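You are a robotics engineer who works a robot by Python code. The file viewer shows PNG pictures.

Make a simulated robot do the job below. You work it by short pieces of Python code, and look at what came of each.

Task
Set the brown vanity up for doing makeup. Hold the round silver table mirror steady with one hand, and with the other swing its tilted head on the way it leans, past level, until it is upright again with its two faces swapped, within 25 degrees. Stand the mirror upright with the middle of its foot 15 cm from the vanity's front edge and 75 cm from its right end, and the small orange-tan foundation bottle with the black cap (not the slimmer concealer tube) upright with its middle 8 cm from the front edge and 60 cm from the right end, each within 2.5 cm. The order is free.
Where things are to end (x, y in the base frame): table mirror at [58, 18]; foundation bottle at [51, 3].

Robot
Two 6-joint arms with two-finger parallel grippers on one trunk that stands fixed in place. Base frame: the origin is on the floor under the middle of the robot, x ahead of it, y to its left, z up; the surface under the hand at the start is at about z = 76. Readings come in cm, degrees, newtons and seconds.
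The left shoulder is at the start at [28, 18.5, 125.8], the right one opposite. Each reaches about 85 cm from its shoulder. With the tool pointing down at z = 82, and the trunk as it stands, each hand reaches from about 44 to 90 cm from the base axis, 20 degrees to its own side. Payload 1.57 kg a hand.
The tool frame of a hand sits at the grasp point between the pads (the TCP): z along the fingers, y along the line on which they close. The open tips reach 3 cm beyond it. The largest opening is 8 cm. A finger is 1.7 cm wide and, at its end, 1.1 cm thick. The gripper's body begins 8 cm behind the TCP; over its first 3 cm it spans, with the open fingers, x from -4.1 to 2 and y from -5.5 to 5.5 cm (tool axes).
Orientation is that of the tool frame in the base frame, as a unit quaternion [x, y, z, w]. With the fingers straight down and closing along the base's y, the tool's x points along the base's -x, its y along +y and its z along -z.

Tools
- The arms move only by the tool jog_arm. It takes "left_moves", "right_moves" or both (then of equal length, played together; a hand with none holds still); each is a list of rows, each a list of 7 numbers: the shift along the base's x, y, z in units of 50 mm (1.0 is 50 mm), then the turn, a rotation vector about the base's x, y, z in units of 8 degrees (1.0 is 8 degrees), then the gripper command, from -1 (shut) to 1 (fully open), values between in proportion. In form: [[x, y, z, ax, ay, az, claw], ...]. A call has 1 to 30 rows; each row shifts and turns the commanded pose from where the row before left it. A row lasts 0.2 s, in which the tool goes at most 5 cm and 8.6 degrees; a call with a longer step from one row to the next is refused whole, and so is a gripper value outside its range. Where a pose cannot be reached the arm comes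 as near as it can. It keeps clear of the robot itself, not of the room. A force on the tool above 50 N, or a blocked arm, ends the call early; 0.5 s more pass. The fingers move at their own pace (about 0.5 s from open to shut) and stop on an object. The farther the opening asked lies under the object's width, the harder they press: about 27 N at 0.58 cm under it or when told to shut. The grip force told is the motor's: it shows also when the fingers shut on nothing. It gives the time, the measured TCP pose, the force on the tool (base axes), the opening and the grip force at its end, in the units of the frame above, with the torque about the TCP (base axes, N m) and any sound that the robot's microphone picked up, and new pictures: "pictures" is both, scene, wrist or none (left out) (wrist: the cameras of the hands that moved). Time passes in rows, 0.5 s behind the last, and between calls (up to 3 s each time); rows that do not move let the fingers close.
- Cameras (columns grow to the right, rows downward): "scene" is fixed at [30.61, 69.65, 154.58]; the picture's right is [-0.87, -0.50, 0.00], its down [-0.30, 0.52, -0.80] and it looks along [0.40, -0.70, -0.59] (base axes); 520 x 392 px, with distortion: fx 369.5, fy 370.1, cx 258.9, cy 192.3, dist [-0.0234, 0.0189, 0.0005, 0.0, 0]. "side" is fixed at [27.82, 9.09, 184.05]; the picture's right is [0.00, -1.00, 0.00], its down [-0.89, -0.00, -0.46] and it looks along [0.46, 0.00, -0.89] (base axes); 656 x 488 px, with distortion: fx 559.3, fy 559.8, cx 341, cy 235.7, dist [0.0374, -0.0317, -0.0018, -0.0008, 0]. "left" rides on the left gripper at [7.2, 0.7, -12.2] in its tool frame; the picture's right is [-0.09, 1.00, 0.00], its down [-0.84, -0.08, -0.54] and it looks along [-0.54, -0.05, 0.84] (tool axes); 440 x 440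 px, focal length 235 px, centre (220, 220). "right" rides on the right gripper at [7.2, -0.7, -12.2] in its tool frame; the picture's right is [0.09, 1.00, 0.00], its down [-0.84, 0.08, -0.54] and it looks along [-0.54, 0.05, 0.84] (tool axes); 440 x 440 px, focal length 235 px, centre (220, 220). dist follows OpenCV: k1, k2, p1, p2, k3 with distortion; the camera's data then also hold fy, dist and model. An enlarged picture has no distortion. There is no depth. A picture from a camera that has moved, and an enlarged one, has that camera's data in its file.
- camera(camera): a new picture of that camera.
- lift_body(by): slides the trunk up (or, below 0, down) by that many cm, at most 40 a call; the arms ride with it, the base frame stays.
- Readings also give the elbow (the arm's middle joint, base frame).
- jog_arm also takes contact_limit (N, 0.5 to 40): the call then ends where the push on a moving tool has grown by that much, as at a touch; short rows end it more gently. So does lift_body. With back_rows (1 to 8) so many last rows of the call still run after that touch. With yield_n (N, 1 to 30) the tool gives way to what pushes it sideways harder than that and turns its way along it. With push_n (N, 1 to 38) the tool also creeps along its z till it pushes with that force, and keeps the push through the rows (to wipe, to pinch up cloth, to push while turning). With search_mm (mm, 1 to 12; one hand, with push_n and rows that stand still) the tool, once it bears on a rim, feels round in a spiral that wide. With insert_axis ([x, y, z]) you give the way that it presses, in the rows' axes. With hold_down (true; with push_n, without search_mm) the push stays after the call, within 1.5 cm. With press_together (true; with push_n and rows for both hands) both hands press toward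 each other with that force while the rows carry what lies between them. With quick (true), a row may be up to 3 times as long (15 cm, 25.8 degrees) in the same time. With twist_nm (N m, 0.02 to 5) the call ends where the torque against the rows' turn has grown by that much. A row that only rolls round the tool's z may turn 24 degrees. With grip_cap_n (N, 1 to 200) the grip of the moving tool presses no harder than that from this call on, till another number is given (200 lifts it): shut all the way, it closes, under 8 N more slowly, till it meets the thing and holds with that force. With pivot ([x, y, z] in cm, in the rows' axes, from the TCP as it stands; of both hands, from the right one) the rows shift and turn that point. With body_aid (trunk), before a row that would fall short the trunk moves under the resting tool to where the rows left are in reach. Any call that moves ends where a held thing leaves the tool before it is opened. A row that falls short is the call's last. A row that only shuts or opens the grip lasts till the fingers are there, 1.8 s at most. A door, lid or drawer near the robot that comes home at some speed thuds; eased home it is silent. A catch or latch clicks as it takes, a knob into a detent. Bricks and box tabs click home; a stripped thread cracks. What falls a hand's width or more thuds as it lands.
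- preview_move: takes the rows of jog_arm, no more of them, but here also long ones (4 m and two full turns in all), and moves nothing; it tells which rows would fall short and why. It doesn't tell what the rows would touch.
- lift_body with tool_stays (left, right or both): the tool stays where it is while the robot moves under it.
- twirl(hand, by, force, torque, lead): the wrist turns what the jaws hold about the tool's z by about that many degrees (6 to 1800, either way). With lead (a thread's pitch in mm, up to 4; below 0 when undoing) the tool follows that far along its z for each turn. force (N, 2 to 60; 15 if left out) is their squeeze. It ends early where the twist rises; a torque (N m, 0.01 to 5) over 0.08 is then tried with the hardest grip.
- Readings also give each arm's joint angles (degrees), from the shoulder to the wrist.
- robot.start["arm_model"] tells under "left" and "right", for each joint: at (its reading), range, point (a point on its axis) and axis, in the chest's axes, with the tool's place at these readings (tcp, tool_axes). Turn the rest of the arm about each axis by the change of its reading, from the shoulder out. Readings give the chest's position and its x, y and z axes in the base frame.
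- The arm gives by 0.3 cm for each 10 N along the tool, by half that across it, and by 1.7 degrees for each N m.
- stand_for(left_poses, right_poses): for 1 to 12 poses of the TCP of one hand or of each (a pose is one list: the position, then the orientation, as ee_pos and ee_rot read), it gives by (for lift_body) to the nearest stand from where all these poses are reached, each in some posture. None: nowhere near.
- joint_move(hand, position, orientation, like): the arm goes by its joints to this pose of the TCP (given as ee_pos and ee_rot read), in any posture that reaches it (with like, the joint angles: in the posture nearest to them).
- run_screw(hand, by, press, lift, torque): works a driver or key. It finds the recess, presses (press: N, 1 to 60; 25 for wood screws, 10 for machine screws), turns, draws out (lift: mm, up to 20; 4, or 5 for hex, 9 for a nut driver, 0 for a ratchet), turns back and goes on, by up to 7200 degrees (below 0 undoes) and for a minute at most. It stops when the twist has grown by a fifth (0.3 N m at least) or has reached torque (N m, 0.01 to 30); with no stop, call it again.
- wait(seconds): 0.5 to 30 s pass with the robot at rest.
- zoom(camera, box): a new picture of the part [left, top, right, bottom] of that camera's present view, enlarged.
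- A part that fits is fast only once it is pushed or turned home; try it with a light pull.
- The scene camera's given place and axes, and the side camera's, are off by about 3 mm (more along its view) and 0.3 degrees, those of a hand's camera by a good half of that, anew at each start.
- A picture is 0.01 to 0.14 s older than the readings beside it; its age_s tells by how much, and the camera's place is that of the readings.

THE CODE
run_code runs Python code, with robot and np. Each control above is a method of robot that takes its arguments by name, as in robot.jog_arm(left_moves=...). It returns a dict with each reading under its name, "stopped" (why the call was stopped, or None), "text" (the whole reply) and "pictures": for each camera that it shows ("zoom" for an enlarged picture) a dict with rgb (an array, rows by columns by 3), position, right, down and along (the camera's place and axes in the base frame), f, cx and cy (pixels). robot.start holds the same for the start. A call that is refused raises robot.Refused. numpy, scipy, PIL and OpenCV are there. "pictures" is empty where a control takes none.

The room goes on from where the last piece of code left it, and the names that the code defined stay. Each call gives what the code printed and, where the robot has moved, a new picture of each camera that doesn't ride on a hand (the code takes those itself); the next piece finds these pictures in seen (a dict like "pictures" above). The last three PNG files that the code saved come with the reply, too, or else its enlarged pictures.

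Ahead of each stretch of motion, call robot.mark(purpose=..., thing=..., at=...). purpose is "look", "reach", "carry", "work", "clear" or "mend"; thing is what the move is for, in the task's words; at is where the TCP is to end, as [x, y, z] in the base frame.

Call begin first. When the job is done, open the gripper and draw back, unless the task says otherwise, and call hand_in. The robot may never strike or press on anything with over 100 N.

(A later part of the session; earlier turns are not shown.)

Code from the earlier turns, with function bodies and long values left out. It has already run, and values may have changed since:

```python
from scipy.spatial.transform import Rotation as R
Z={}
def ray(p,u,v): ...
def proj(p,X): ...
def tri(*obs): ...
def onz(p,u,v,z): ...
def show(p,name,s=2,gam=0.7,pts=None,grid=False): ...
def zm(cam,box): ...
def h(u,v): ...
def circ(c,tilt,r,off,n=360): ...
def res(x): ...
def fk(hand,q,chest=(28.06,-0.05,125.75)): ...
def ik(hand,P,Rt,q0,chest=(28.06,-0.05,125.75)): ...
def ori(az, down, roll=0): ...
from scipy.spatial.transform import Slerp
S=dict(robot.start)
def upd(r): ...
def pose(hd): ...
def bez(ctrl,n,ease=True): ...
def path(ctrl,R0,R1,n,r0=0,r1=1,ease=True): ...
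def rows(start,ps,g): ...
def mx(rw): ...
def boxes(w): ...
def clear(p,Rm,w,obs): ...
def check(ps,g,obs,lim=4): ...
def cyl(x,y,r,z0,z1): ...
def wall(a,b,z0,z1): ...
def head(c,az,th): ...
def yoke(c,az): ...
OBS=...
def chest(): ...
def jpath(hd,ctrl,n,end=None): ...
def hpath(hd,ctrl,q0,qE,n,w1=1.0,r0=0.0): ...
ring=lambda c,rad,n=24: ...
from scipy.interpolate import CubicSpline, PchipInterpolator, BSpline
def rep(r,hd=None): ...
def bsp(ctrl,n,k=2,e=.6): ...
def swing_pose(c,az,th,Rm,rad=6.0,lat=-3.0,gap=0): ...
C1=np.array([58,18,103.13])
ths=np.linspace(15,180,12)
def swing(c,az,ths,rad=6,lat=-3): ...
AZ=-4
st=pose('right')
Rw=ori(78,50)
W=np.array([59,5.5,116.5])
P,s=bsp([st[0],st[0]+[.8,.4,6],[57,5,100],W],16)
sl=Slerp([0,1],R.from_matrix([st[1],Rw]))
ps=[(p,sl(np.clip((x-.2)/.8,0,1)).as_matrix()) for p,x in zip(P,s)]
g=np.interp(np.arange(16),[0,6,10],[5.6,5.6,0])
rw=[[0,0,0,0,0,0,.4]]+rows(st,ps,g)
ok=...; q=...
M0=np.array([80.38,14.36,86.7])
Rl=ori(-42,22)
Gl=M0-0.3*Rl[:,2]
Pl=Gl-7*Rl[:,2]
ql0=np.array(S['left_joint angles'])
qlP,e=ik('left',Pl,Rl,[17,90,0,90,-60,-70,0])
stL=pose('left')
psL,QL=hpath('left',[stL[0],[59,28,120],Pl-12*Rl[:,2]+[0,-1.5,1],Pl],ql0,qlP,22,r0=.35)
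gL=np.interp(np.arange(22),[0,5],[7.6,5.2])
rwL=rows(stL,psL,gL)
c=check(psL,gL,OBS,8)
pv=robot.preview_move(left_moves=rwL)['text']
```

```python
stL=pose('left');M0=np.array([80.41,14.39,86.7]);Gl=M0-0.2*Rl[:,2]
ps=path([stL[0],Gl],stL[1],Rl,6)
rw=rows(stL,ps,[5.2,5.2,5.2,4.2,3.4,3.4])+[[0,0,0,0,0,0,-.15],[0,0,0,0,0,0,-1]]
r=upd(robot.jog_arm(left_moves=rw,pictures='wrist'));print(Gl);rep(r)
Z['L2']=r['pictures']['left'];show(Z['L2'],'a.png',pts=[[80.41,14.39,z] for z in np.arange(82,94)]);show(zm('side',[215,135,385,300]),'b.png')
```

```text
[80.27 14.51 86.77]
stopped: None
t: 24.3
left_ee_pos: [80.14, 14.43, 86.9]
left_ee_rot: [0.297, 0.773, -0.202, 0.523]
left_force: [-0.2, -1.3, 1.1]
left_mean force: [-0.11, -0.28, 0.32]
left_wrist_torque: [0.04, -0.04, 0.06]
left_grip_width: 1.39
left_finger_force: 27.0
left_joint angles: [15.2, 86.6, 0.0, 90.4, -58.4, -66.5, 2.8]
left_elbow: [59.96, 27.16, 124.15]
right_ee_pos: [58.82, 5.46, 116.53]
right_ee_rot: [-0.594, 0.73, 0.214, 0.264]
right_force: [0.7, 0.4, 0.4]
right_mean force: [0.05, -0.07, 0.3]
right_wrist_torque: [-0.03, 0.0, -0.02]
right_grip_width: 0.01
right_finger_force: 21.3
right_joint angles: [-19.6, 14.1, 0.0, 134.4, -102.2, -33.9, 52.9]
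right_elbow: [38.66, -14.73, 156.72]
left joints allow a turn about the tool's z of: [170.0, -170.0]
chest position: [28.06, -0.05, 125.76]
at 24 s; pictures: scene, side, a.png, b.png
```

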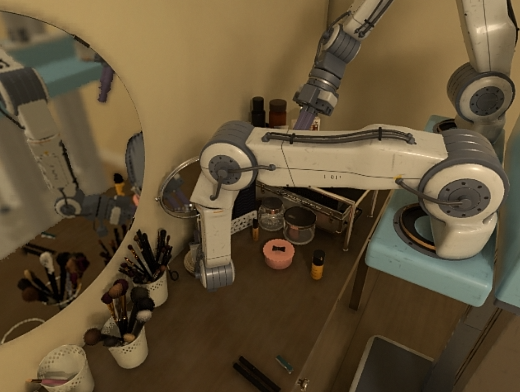

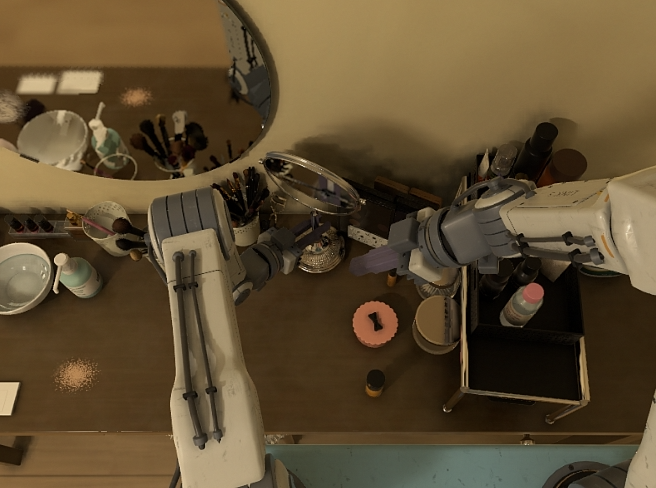

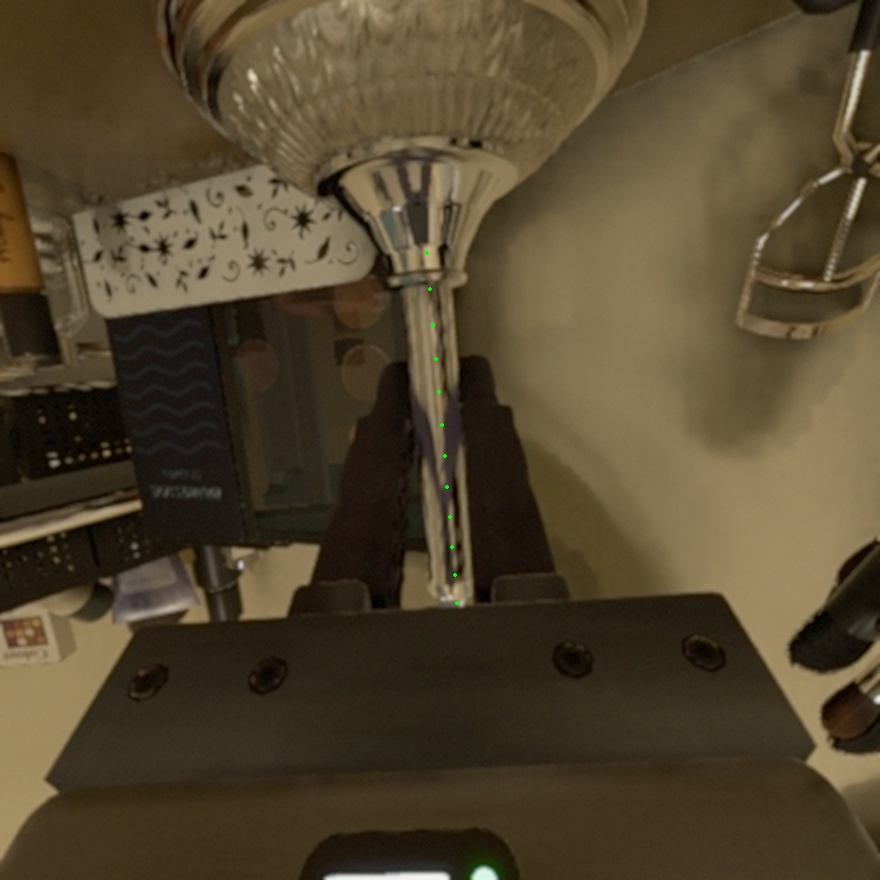

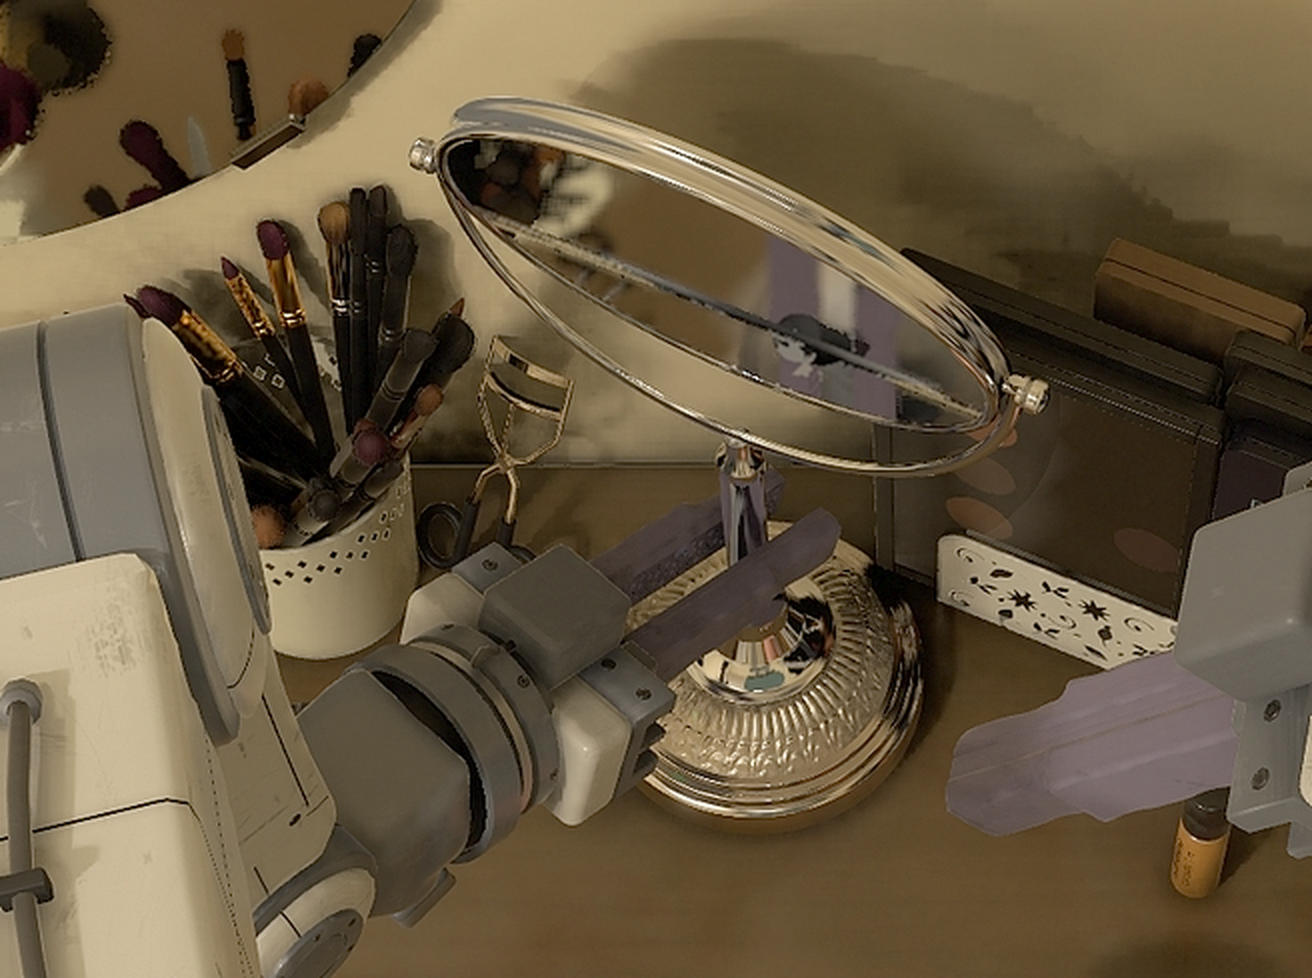

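```python
stL=pose('left');L_pick=stL;M0=np.array([80.36,14.3,86.8]);offM=stL[1].T@(M0-stL[0])
P,s=bsp([M0,M0+[-.3,.1,2.2],[69,16.4,89.2],[58.2,18,89],[58,18,87.5]],20)
ps=[]
for p,x in zip(P,s):
    a=np.clip((x-.12)/.75,0,1);a=a*a*(3-2*a)
    Rm=R.from_euler('z',19*a,degrees=True).as_matrix()@stL[1];ps.append((p-Rm@offM,Rm))
rw=rows(stL,ps,0);print(mx(rw));q,e=ik('left',*ps[-1],S['left_joint angles']);print(q,e,fk('left',q)[2][[3,5]])
pv=robot.preview_move(left_moves=rw+[[0,0,-.2,0,0,0,-1]])['text'];print(pv)
if pv=='every row is in reach':
    robot.mark(purpose="carry",thing="table mirror",at=[float(x) for x in ps[-1][0]-[0,0,.7]])
    r=upd(robot.jog_arm(left_moves=rw,pictures='wrist'));rep(r)
    p,Rm=pose('left');print(p+Rm@offM, R.from_matrix(Rm@L_pick[1].T).as_rotvec(degrees=True))
    Z['L3']=r['pictures']['left'];m=p+Rm@offM;show(Z['L3'],'a.png',pts=[[m[0],m[1],m[2]-86.8+z] for z in np.arange(82,94)]);show(zm('side',[185,240,385,440]),'b.png')
```

```text
(np.float64(1.56), np.float64(2.44))
[ 36.68  96.98   0.   130.58 -53.72 -95.38 -39.74] 1.8311423645857404e-11 [[ 53.86  37.68 118.25]
 [ 38.54  26.26  95.96]]
every row is in reach
stopped: None
t: 28.8
left_ee_pos: [57.81, 18.24, 87.61]
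left_ee_rot: [0.169, 0.812, -0.112, 0.547]
left_force: [0.4, 0.3, -7.9]
left_wrist_torque: [-0.01, 0.03, 0.0]
left_grip_width: 1.4
left_finger_force: 26.2
left_joint angles: [36.7, 96.4, 0.0, 130.7, -53.6, -94.9, -39.8]
left_elbow: [54.07, 37.79, 118.68]
right_ee_pos: [58.97, 5.47, 116.52]
right_ee_rot: [-0.594, 0.73, 0.214, 0.264]
right_force: [0.3, 0.1, -0.6]
right_wrist_torque: [0.01, -0.02, -0.02]
right_grip_width: 0.01
right_finger_force: 21.3
right_joint angles: [-19.6, 14.2, 0.0, 134.3, -102.2, -33.9, 53.0]
right_elbow: [38.73, -14.7, 156.87]
left joints allow a turn about the tool's z of: [130.0, -210.0]
chest position: [28.09, -0.04, 125.75]
[58.06 18.19 87.51] [ 0.39  0.11 18.7 ]
at 29 s; pictures: scene, side, a.png, b.png
```

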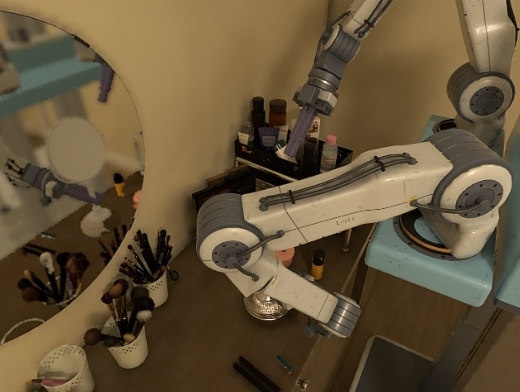

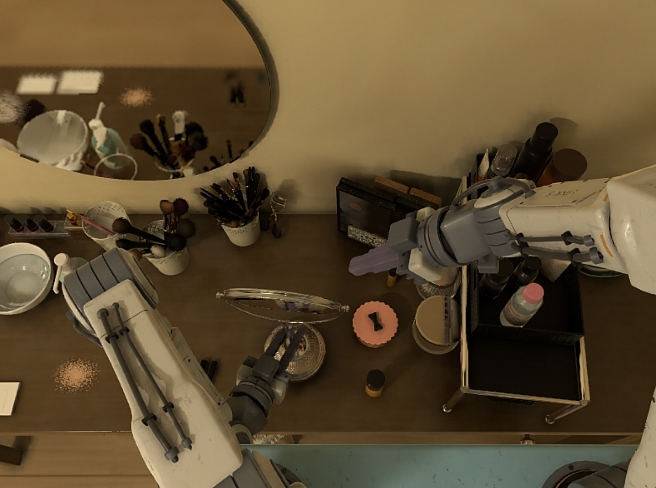

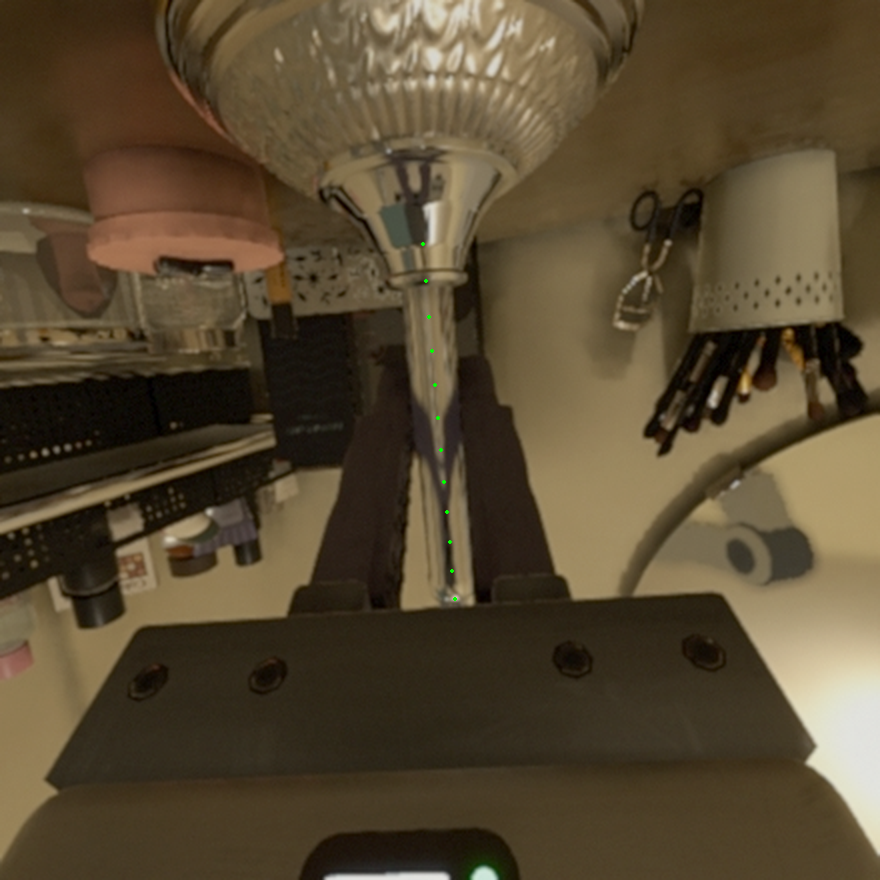

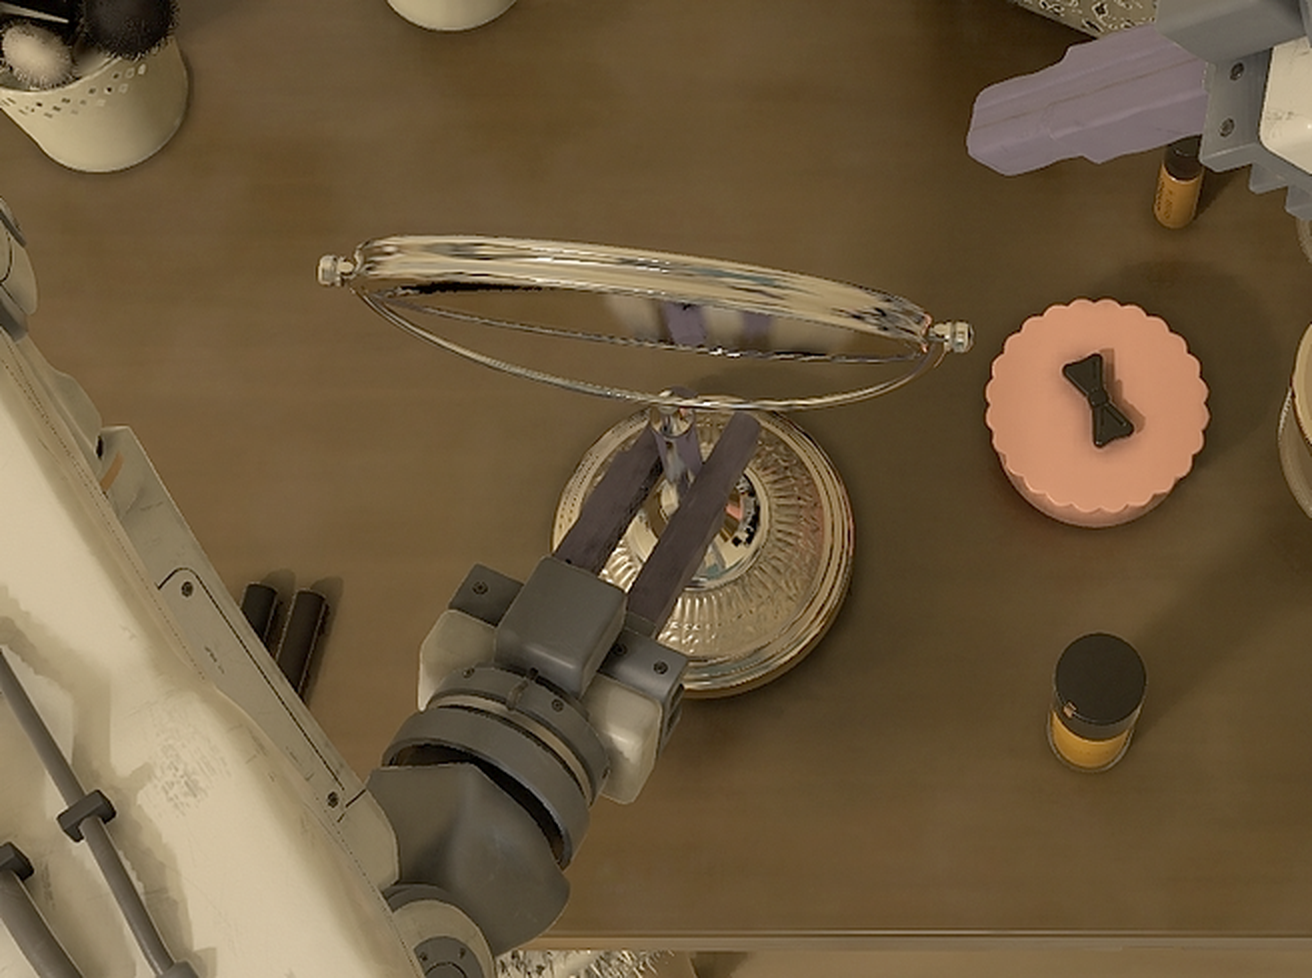

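```python
r=upd(robot.jog_arm(left_moves=[[0,0,-.07,-.02,0,0,-1],[0,0,-.06,-.015,0,0,-1],[0,0,-.04,0,0,0,-1],[0,0,-.025,0,0,0,-1],[0,0,-.015,0,0,0,-1]],contact_limit=10));rep(r)
p,Rm=pose('left');print(p+Rm@offM, R.from_matrix(Rm@L_pick[1].T).as_rotvec(degrees=True))
m=p+Rm@offM;C1=np.array([m[0],m[1],103.13]);AZ=-6.1
Z['s4']=zm('side',[200,250,370,390]);show(Z['s4'],'a.png',pts=yoke(C1,AZ)[::3].tolist()+yoke(C1,AZ)[-2:].tolist())
def rim(c,az,th,rad=8.8,o=.6,n=60):
    nv=np.array([np.cos(np.radians(az)),np.sin(np.radians(az)),0]);a=np.array([-nv[1],nv[0],0]);th=np.radians(th);z=np.array([0,0,1.])
    up=z*np.cos(th)-nv*np.sin(th);nn=nv*np.cos(th)+z*np.sin(th)
    return np.array([c+rad*(np.cos(t)*a+np.sin(t)*up)+k*nn for t in np.linspace(0,2*np.pi,n) for k in(-o,o)])
Z['R4']=robot.camera(camera='right')['pictures']['right'];show(Z['R4'],'b.png',pts=np.vstack([rim(C1,AZ,15.3),yoke(C1,AZ)[-2:]]))
```

```text
stopped: stopped in row 5 (left hand): the force on the tool changed by as much as was asked; the commanded pose now lies on the row's line, as far along as the tool got
t: 30.4
left_ee_pos: [57.83, 18.23, 86.82]
left_ee_rot: [0.164, 0.812, -0.112, 0.549]
left_force: [-1.0, 0.4, -7.5]
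left_wrist_torque: [0.0, 0.0, 0.02]
left_grip_width: 1.4
left_finger_force: 26.8
left_joint angles: [36.3, 97.9, 0.0, 129.2, -53.2, -95.4, -39.1]
left_elbow: [53.73, 37.63, 117.86]
right_ee_pos: [58.96, 5.47, 116.51]
right_ee_rot: [-0.594, 0.73, 0.214, 0.264]
right_force: [0.7, -0.7, -0.3]
right_wrist_torque: [0.02, 0.01, 0.0]
right_grip_width: 0.01
right_finger_force: 20.7
right_joint angles: [-19.6, 14.2, 0.0, 134.3, -102.2, -33.9, 53.0]
right_elbow: [38.73, -14.7, 156.87]
left joints allow a turn about the tool's z of: [130.0, -210.0]
chest position: [28.08, -0.04, 125.73]
stopped in row 5 (left hand): the force on the tool changed by as much as was asked; the commanded pose now lies on the row's line, as far along as the tool got
[58.08 18.18 86.72] [ 0.02  0.05 19.19]
at 30 s; pictures: scene, side, a.png, b.png
```

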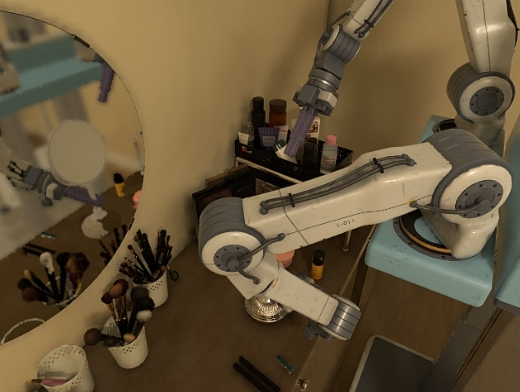

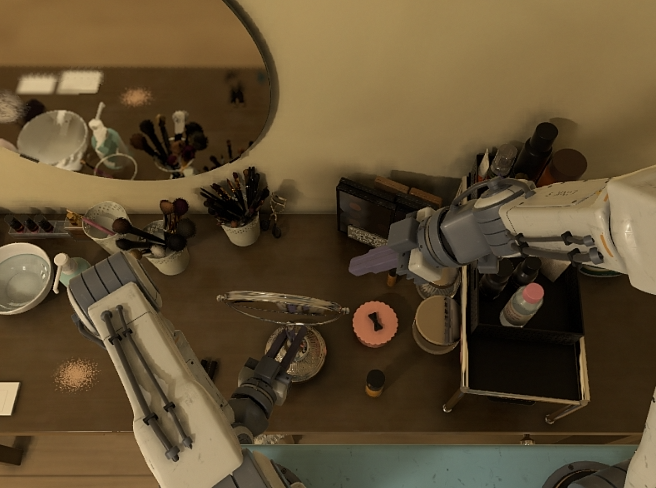

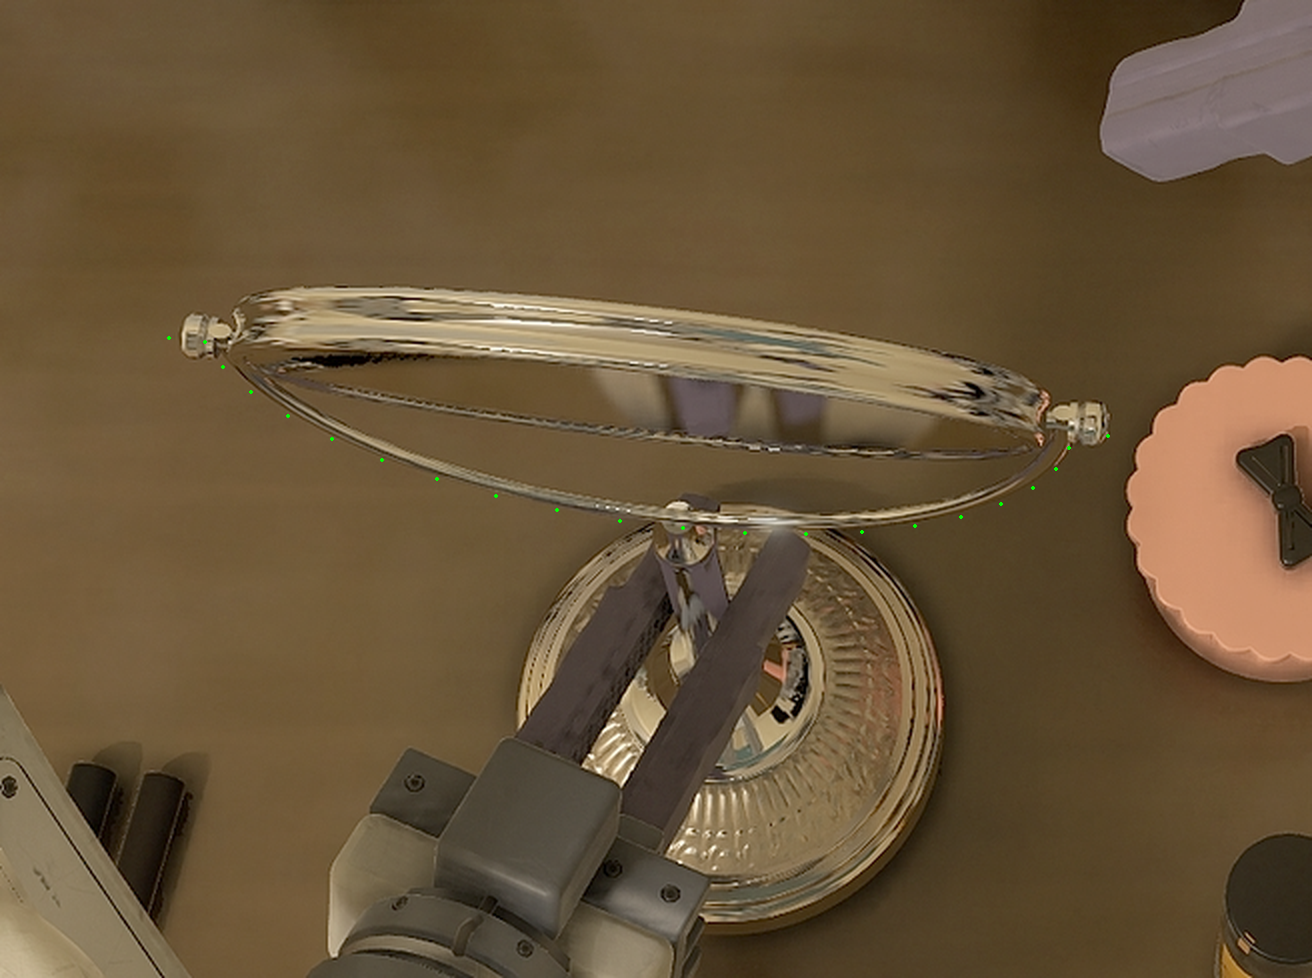

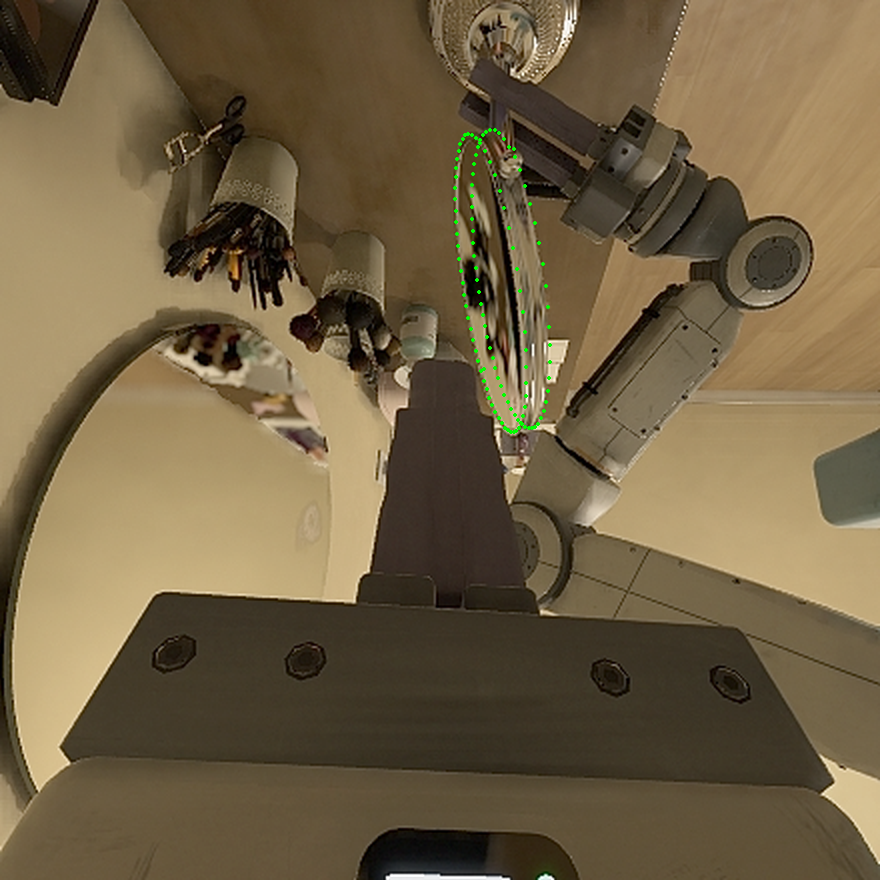

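```python
FP=np.array([[x,y,z] for x in(-.8,0,.8) for y in(-1.08,0,1.08) for z in np.linspace(.6,2.9,5)]+[[x,y,z] for x in(-.8,0,.8) for y in(-1.4,0,1.4) for z in np.linspace(-8,.6,60)])
C1=np.array([58.05,18.18,103.13]);AZ=-5.7
st=pose('right');p15,R15=swing(C1,AZ,[15])[0];pS=swing_pose(C1,AZ,15,R15,gap=.7)
ps=path([st[0],pS-3*R15[:,2]+[.9,0,0],pS],st[1],R15,7,0,.8)
rw=rows(st,ps,0);print(pS,mx(rw),check(ps,0,{'head':head(C1,AZ,15.3),'yoke':yoke(C1,AZ)},9))
ths=np.r_[15,np.linspace(21,171,21),176,179]
sw=swing(C1,AZ,ths);rws=rows((pS,R15),sw,0);print(mx(rws),len(rws))
pv=robot.preview_move(right_moves=rows(st,[(pS,R15)]+sw,0))['text'];print(pv)
pl,Rl_=pose('left');LH=np.vstack([np.array([[x,y,z] for x in np.linspace(lo[0],hi[0],5) for y in np.linspace(lo[1],hi[1],9) for z in np.linspace(lo[2],hi[2],9)])@Rl_.T+pl for lo,hi in boxes(1.4).values()])
print(check(sw,0,{'lefthand':LH,'bottle':OBS['bottle'],'rail':OBS['rail']},20),'head sweep to left hand',np.linalg.norm(LH-C1,axis=1).min()-8.85)
if pv=='every row is in reach':
    robot.mark(purpose="reach",thing="table mirror's tilted head",at=[float(x) for x in pS])
    r=upd(robot.jog_arm(right_moves=rw,left_moves=[[0,0,-.015,0,0,0,-1]]*2+[[0,0,0,0,0,0,-1]]*5,pictures='wrist'));rep(r)
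    show(r['pictures']['right'],'b.png',pts=rim(C1,AZ,15.3))
```

```text
[ 58.46  12.96 111.62] (np.float64(1.67), np.float64(2.94)) {'head': (0.3, 'f1', 6), 'yoke': (8.3, 'f1', 4)}
(np.float64(0.95), np.float64(2.68)) 24
every row is in reach
{'lefthand': (4.4, 'f1', 19), 'bottle': (9.9, 'cam', 23), 'rail': (7.0, 'cam', 22)} head sweep to left hand 2.4738258643464626
stopped: None
t: 32.3
left_ee_pos: [57.79, 18.2, 86.9]
left_ee_rot: [0.164, 0.812, -0.111, 0.55]
left_force: [0.0, -0.2, 0.1]
left_wrist_torque: [0.09, -0.03, 0.03]
left_grip_width: 1.4
left_finger_force: 26.6
left_joint angles: [36.6, 98.0, 0.0, 129.1, -53.4, -95.3, -39.4]
left_elbow: [53.7, 37.83, 117.6]
right_ee_pos: [58.55, 12.99, 111.79]
right_ee_rot: [-0.646, 0.656, 0.274, 0.28]
right_force: [0.0, 0.2, 0.0]
right_wrist_torque: [-0.01, 0.0, -0.02]
right_grip_width: 0.01
right_finger_force: 21.5
right_joint angles: [-26.9, 29.1, 0.0, 127.5, -87.2, -39.6, 33.4]
right_elbow: [45.11, -10.35, 152.7]
left joints allow a turn about the tool's z of: [130.0, -210.0]
right joints allow a turn about the tool's z of: [140.0, -200.0]
chest position: [28.05, -0.05, 125.76]
at 32 s; pictures: scene, side, b.png
```

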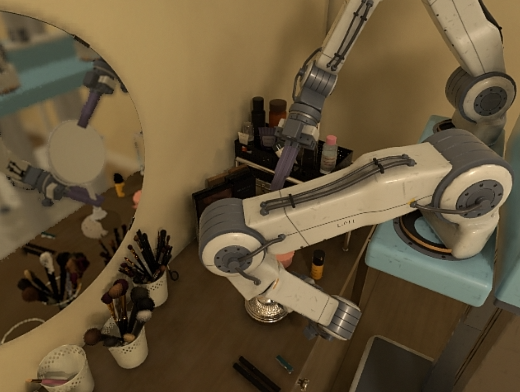

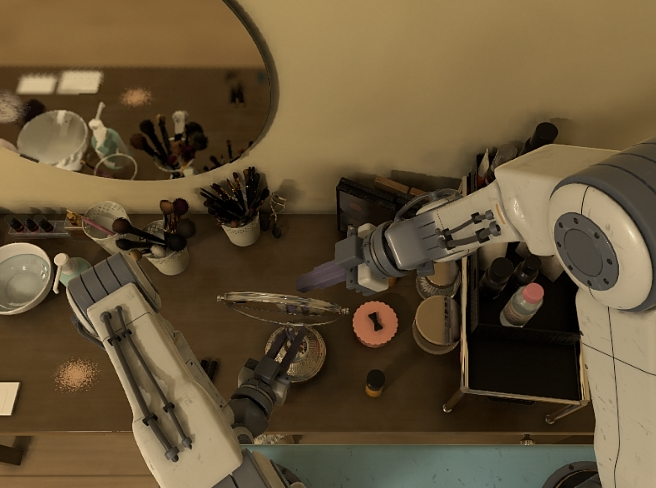

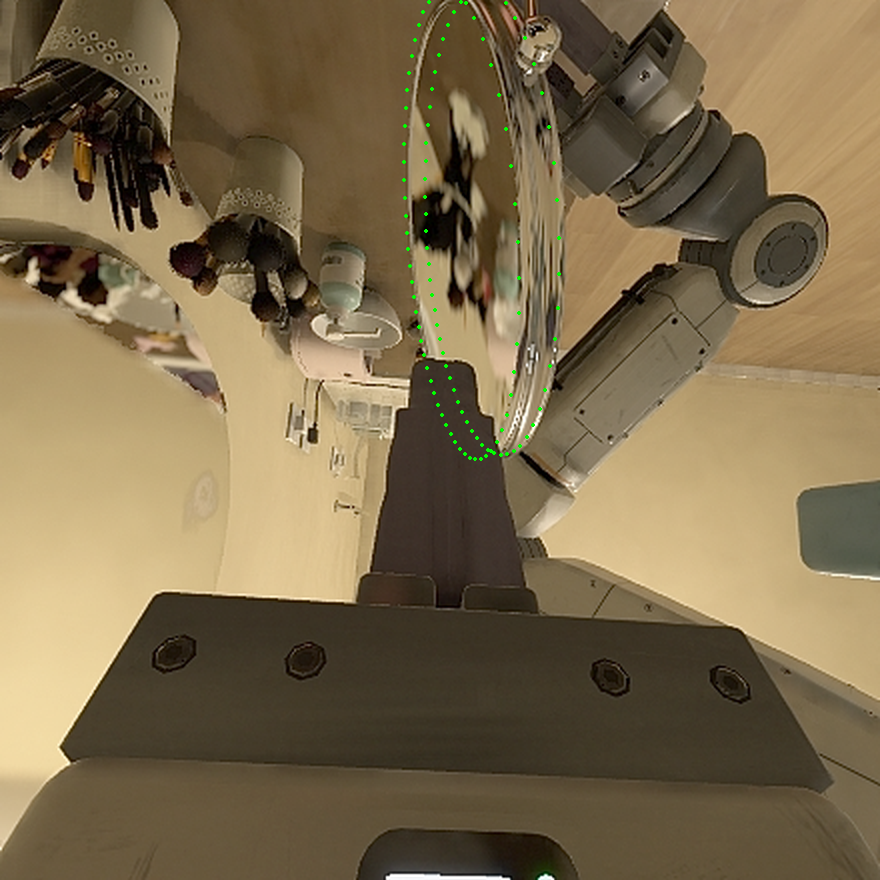

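```python
st=pose('right');rws=rows(st,sw,0)
robot.mark(purpose="work",thing="table mirror's tilted head",at=[float(x) for x in sw[-1][0]])
r=upd(robot.jog_arm(right_moves=rws,contact_limit=12,pictures='wrist'));rep(r);print(sw[-1][0])
Z['R5']=r['pictures']['right'];show(Z['R5'],'a.png',pts=rim(C1,AZ,180,n=30))
Z['s5']=zm('side',[200,250,370,390]);show(Z['s5'],'b.png',pts=rim(C1+[.15,0,0],AZ,180,n=30))
show(robot.camera(camera='left')['pictures']['left'],'c.png')
```

```text
stopped: None
t: 40.5
left_ee_pos: [57.79, 18.2, 86.9]
left_ee_rot: [0.164, 0.812, -0.111, 0.549]
left_force: [-0.1, -0.2, 0.1]
left_wrist_torque: [0.03, -0.07, 0.02]
left_grip_width: 1.4
left_finger_force: 26.7
left_joint angles: [36.6, 98.0, 0.0, 129.2, -53.3, -95.4, -39.4]
left_elbow: [53.7, 37.83, 117.6]
right_ee_pos: [54.79, 13.04, 98.43]
right_ee_rot: [-0.44, 0.732, 0.269, 0.445]
right_force: [-1.2, 0.2, -0.2]
right_wrist_torque: [0.01, 0.02, 0.01]
right_grip_width: 0.01
right_finger_force: 21.6
right_joint angles: [-38.8, 64.7, 0.0, 140.2, -20.6, -85.9, -9.5]
right_elbow: [51.97, 1.18, 136.49]
right joints allow a turn about the tool's z of: [180.0, -160.0]
chest position: [28.05, -0.04, 125.76]
[54.75 13.02 98.53]
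at 40 s; pictures: scene, side, a.png, b.png, c.png
```

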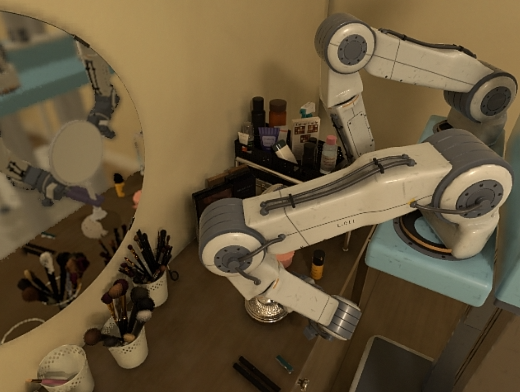

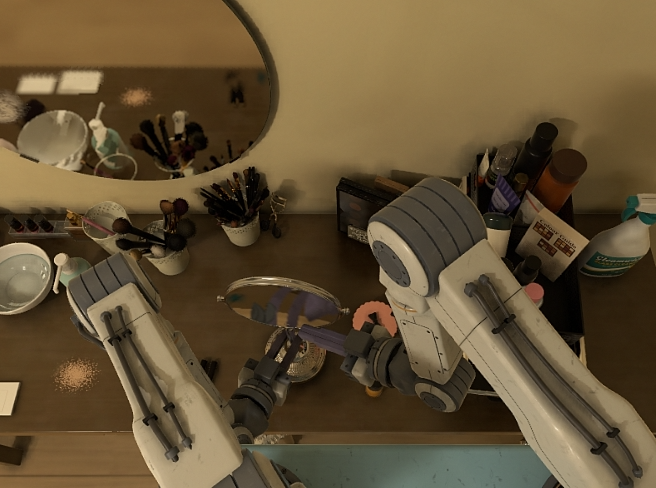

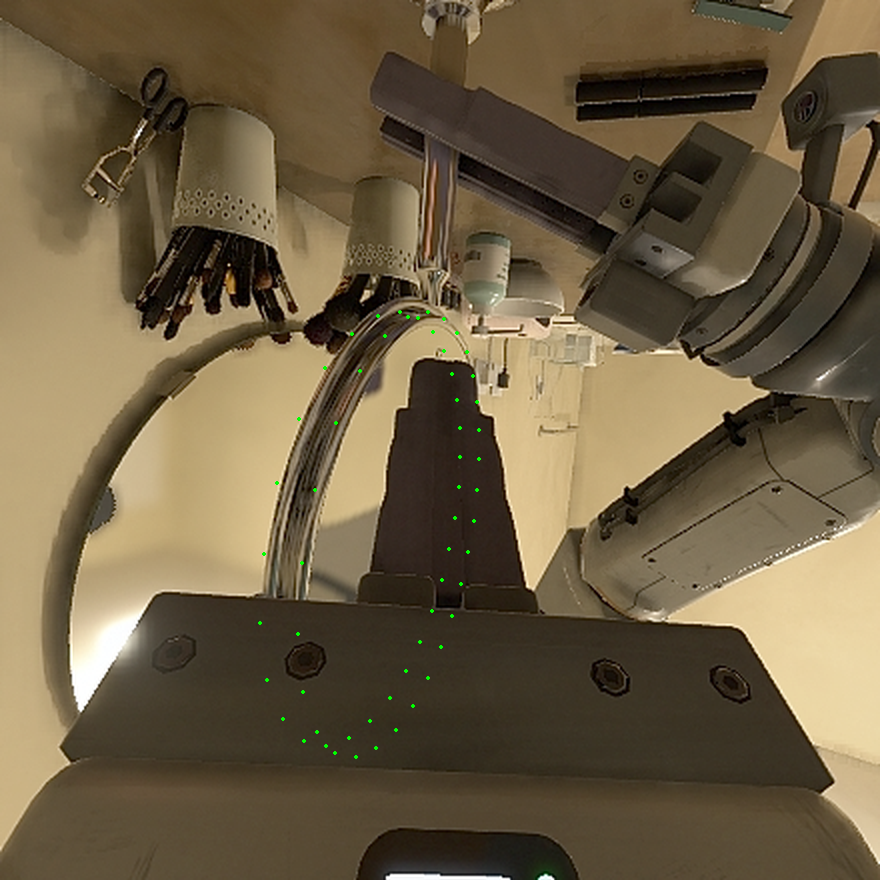

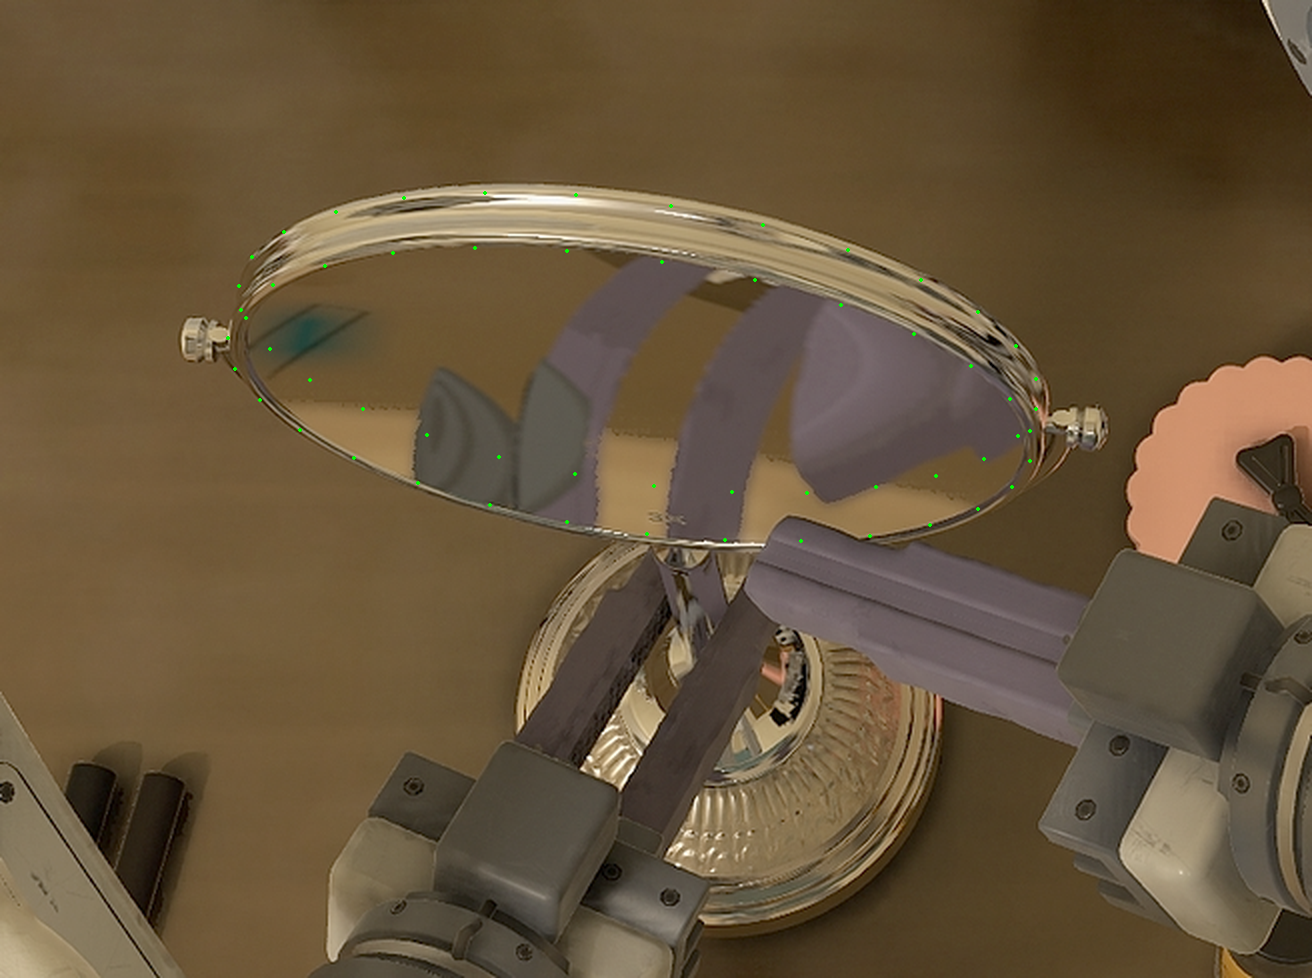

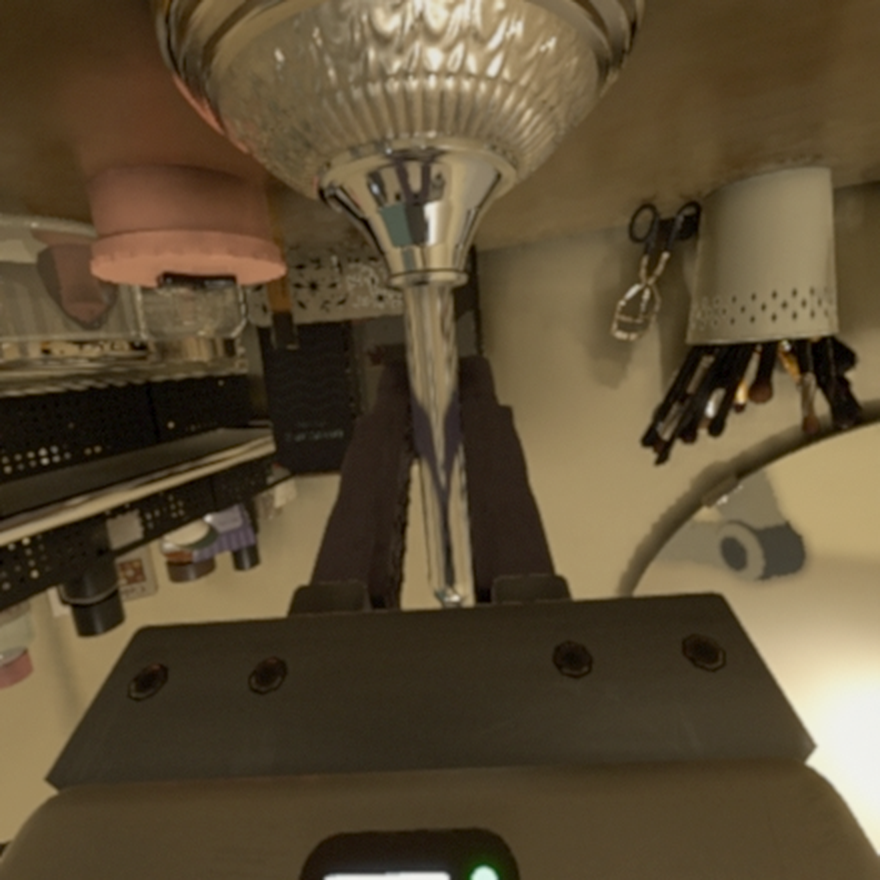

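```python
OBS['head']=head(C1,AZ,179);OBS['yoke']=yoke(C1,AZ);OBS['stem']=np.vstack([cyl(C1[0],C1[1],.8,82,88),cyl(C1[0],C1[1],.8,88,94)]);OBS['foot']=np.vstack([cyl(C1[0],C1[1],6,76,78.5),cyl(C1[0],C1[1],3,78,82)])
st=pose('right');stL=pose('left');N=12
ER=np.array([55,-1,109.]);P,s=bsp([st[0],[52.3,10,99],[53.5,2,103],ER],N)
sl=Slerp([0,.45,1],R.from_matrix([st[1],ori(68,56),ori(62,72)]));psR=[(p,sl(min(x,1)).as_matrix()) for p,x in zip(P,s)]
gR=np.interp(np.arange(N),[0,7,10],[0,0,8]);rwR=rows(st,psR,gR)
q=np.array(S['right_joint angles'])
for (p,Rm),w in zip(psR,gR):
    q,e=ik('right',p,Rm,q);print(p,q.round(0),round(e,2),check([(p,Rm)],w,OBS,6))
print(mx(rwR))
EL=np.array([51,31,93.]);P,s=bsp([stL[0],stL[0]+[-5.5,2.8,1.2],EL],N-1)
sl=Slerp([0,1],R.from_matrix([stL[1],ori(-45,42)]));psL=[(p,sl(min(x,1)).as_matrix()) for p,x in zip(P,s)]
rwL=[[0,0,0,0,0,0,1]]+rows(stL,psL,8)
q=np.array(S['left_joint angles'])
for (p,Rm) in psL:
    q,e=ik('left',p,Rm,q);print(p,q.round(0),round(e,2),fk('left',q)[2][5].round(0),check([(p,Rm)],8,OBS,6))
print(mx(rwL));print(robot.preview_move(left_moves=rwL,right_moves=rwR)['text'])
```

```text
[54.28 12.36 98.57] [-38.  62.   0. 142. -21. -82. -10.] 0.0 {'head': (0.1, 'f2', 0), 'yoke': (1.8, 'f2', 0), 'stem': (4.6, 'f2', 0)}
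[53.66 11.31 98.85] [-37.  59.   0. 144. -22. -77. -10.] 0.0 {'head': (0.6, 'f2', 0), 'yoke': (1.9, 'f2', 0), 'stem': (5.8, 'f2', 0)}
[53.12  9.91 99.3 ] [-36.  54.   0. 147. -23. -69. -11.] 0.0 {'head': (1.1, 'f2', 0), 'yoke': (2.2, 'f2', 0)}
[52.81  8.26 99.95] [-34.  48.   0. 147. -26. -57.  -9.] 0.43 {'head': (1.5, 'f2', 0), 'yoke': (2.1, 'f2', 0)}
[ 52.84   6.47 100.77] [-32.  42.   0. 147. -30. -44.  -7.] 0.43 {'head': (2.5, 'f2', 0), 'yoke': (2.5, 'f2', 0)}
[ 53.12   4.71 101.77] [-30.  36.   0. 147. -35. -35.  -3.] 0.3 {'head': (3.8, 'f2', 0), 'yoke': (3.4, 'f2', 0)}
[ 53.47   3.16 103.05] [-29.  32.   0. 147. -40. -28.   3.] 0.34 {'head': (5.0, 'f2', 0), 'yoke': (4.2, 'f2', 0)}
[ 53.85   1.86 104.47] [-28.  27.   0. 147. -47. -22.  10.] 0.15 {'yoke': (4.8, 'f2', 0)}
[ 54.21   0.8  105.89] [-27.  23.   0. 146. -59. -17.  23.] 0.0 {'yoke': (5.6, 'f1', 0)}
[ 54.54  -0.02 107.19] [-26.  20.   0. 145. -80. -13.  44.] 0.0 {}
[ 54.81  -0.62 108.26] [ -26.   18.    0.  144. -104.  -12.   69.] 0.0 {}
[ 55.  -1. 109.] [ -26.   16.    0.  143. -120.  -12.   86.] 0.0 {}
(np.float64(2.04), np.float64(6.73))
[57.09 18.6  87.07] [ 40.  97.   0. 130. -56. -92. -42.] 0.0 [38. 27. 96.] {'head': (4.8, 'body', 0), 'yoke': (5.2, 'body', 0), 'table': (5.2, 'cam', 0), 'stem': (3.2, 'f1', 0), 'foot': (3.4, 'f2', 0)}
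[56.14 19.28 87.38] [ 45.  95.   0. 132. -59. -86. -44.] 0.0 [38. 28. 97.] {'head': (5.4, 'body', 0), 'yoke': (5.8, 'f1', 0), 'table': (5.8, 'cam', 0), 'stem': (3.0, 'f2', 0), 'foot': (3.4, 'f2', 0)}
[55.08 20.28 87.84] [ 51.  93.   0. 133. -63. -80. -46.] 0.0 [37. 30. 98.] {'stem': (2.8, 'f2', 0), 'foot': (3.8, 'f2', 0)}
[54.08 21.57 88.44] [ 56.  89.   0. 134. -67. -73. -46.] 0.0 [37. 31. 99.] {'stem': (2.9, 'f2', 0), 'foot': (4.4, 'f2', 0)}
[53.2  23.08 89.16] [ 60.  84.   0. 135. -70. -66. -45.] 0.0 [ 37.  33. 101.] {'stem': (3.7, 'f2', 0), 'foot': (5.3, 'f2', 0)}
[52.49 24.69 89.93] [ 62.  80.   0. 135. -74. -60. -42.] 0.0 [ 37.  35. 102.] {'stem': (4.8, 'f2', 0)}
[51.95 26.31 90.71] [ 64.  75.   0. 135. -79. -55. -38.] 0.0 [ 37.  37. 104.] {}
[51.55 27.84 91.46] [ 65.  71.   0. 134. -84. -50. -33.] 0.0 [ 38.  39. 105.] {}
[51.28 29.19 92.11] [ 65.  68.   0. 133. -89. -48. -28.] 0.0 [ 38.  41. 106.] {}
[51.1  30.27 92.64] [ 65.  65.   0. 132. -93. -46. -24.] 0.0 [ 39.  42. 107.] {}
[51. 31. 93.] [ 65.  64.   0. 132. -96. -44. -21.] 0.0 [ 39.  43. 108.] {}
(np.float64(1.92), np.float64(3.52))
right hand would fall short: row 4, 5, 6, 7, 8, 9, 10, 12 (row 4: joint 3 at its end (1 is at the shoulder); short by 1.6 cm and 5.0 degrees; another posture of the arm reaches the last pose; with body_aid the robot looks for a place from which the rows are in reach)
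at 40 s; pictures: scene, side
```

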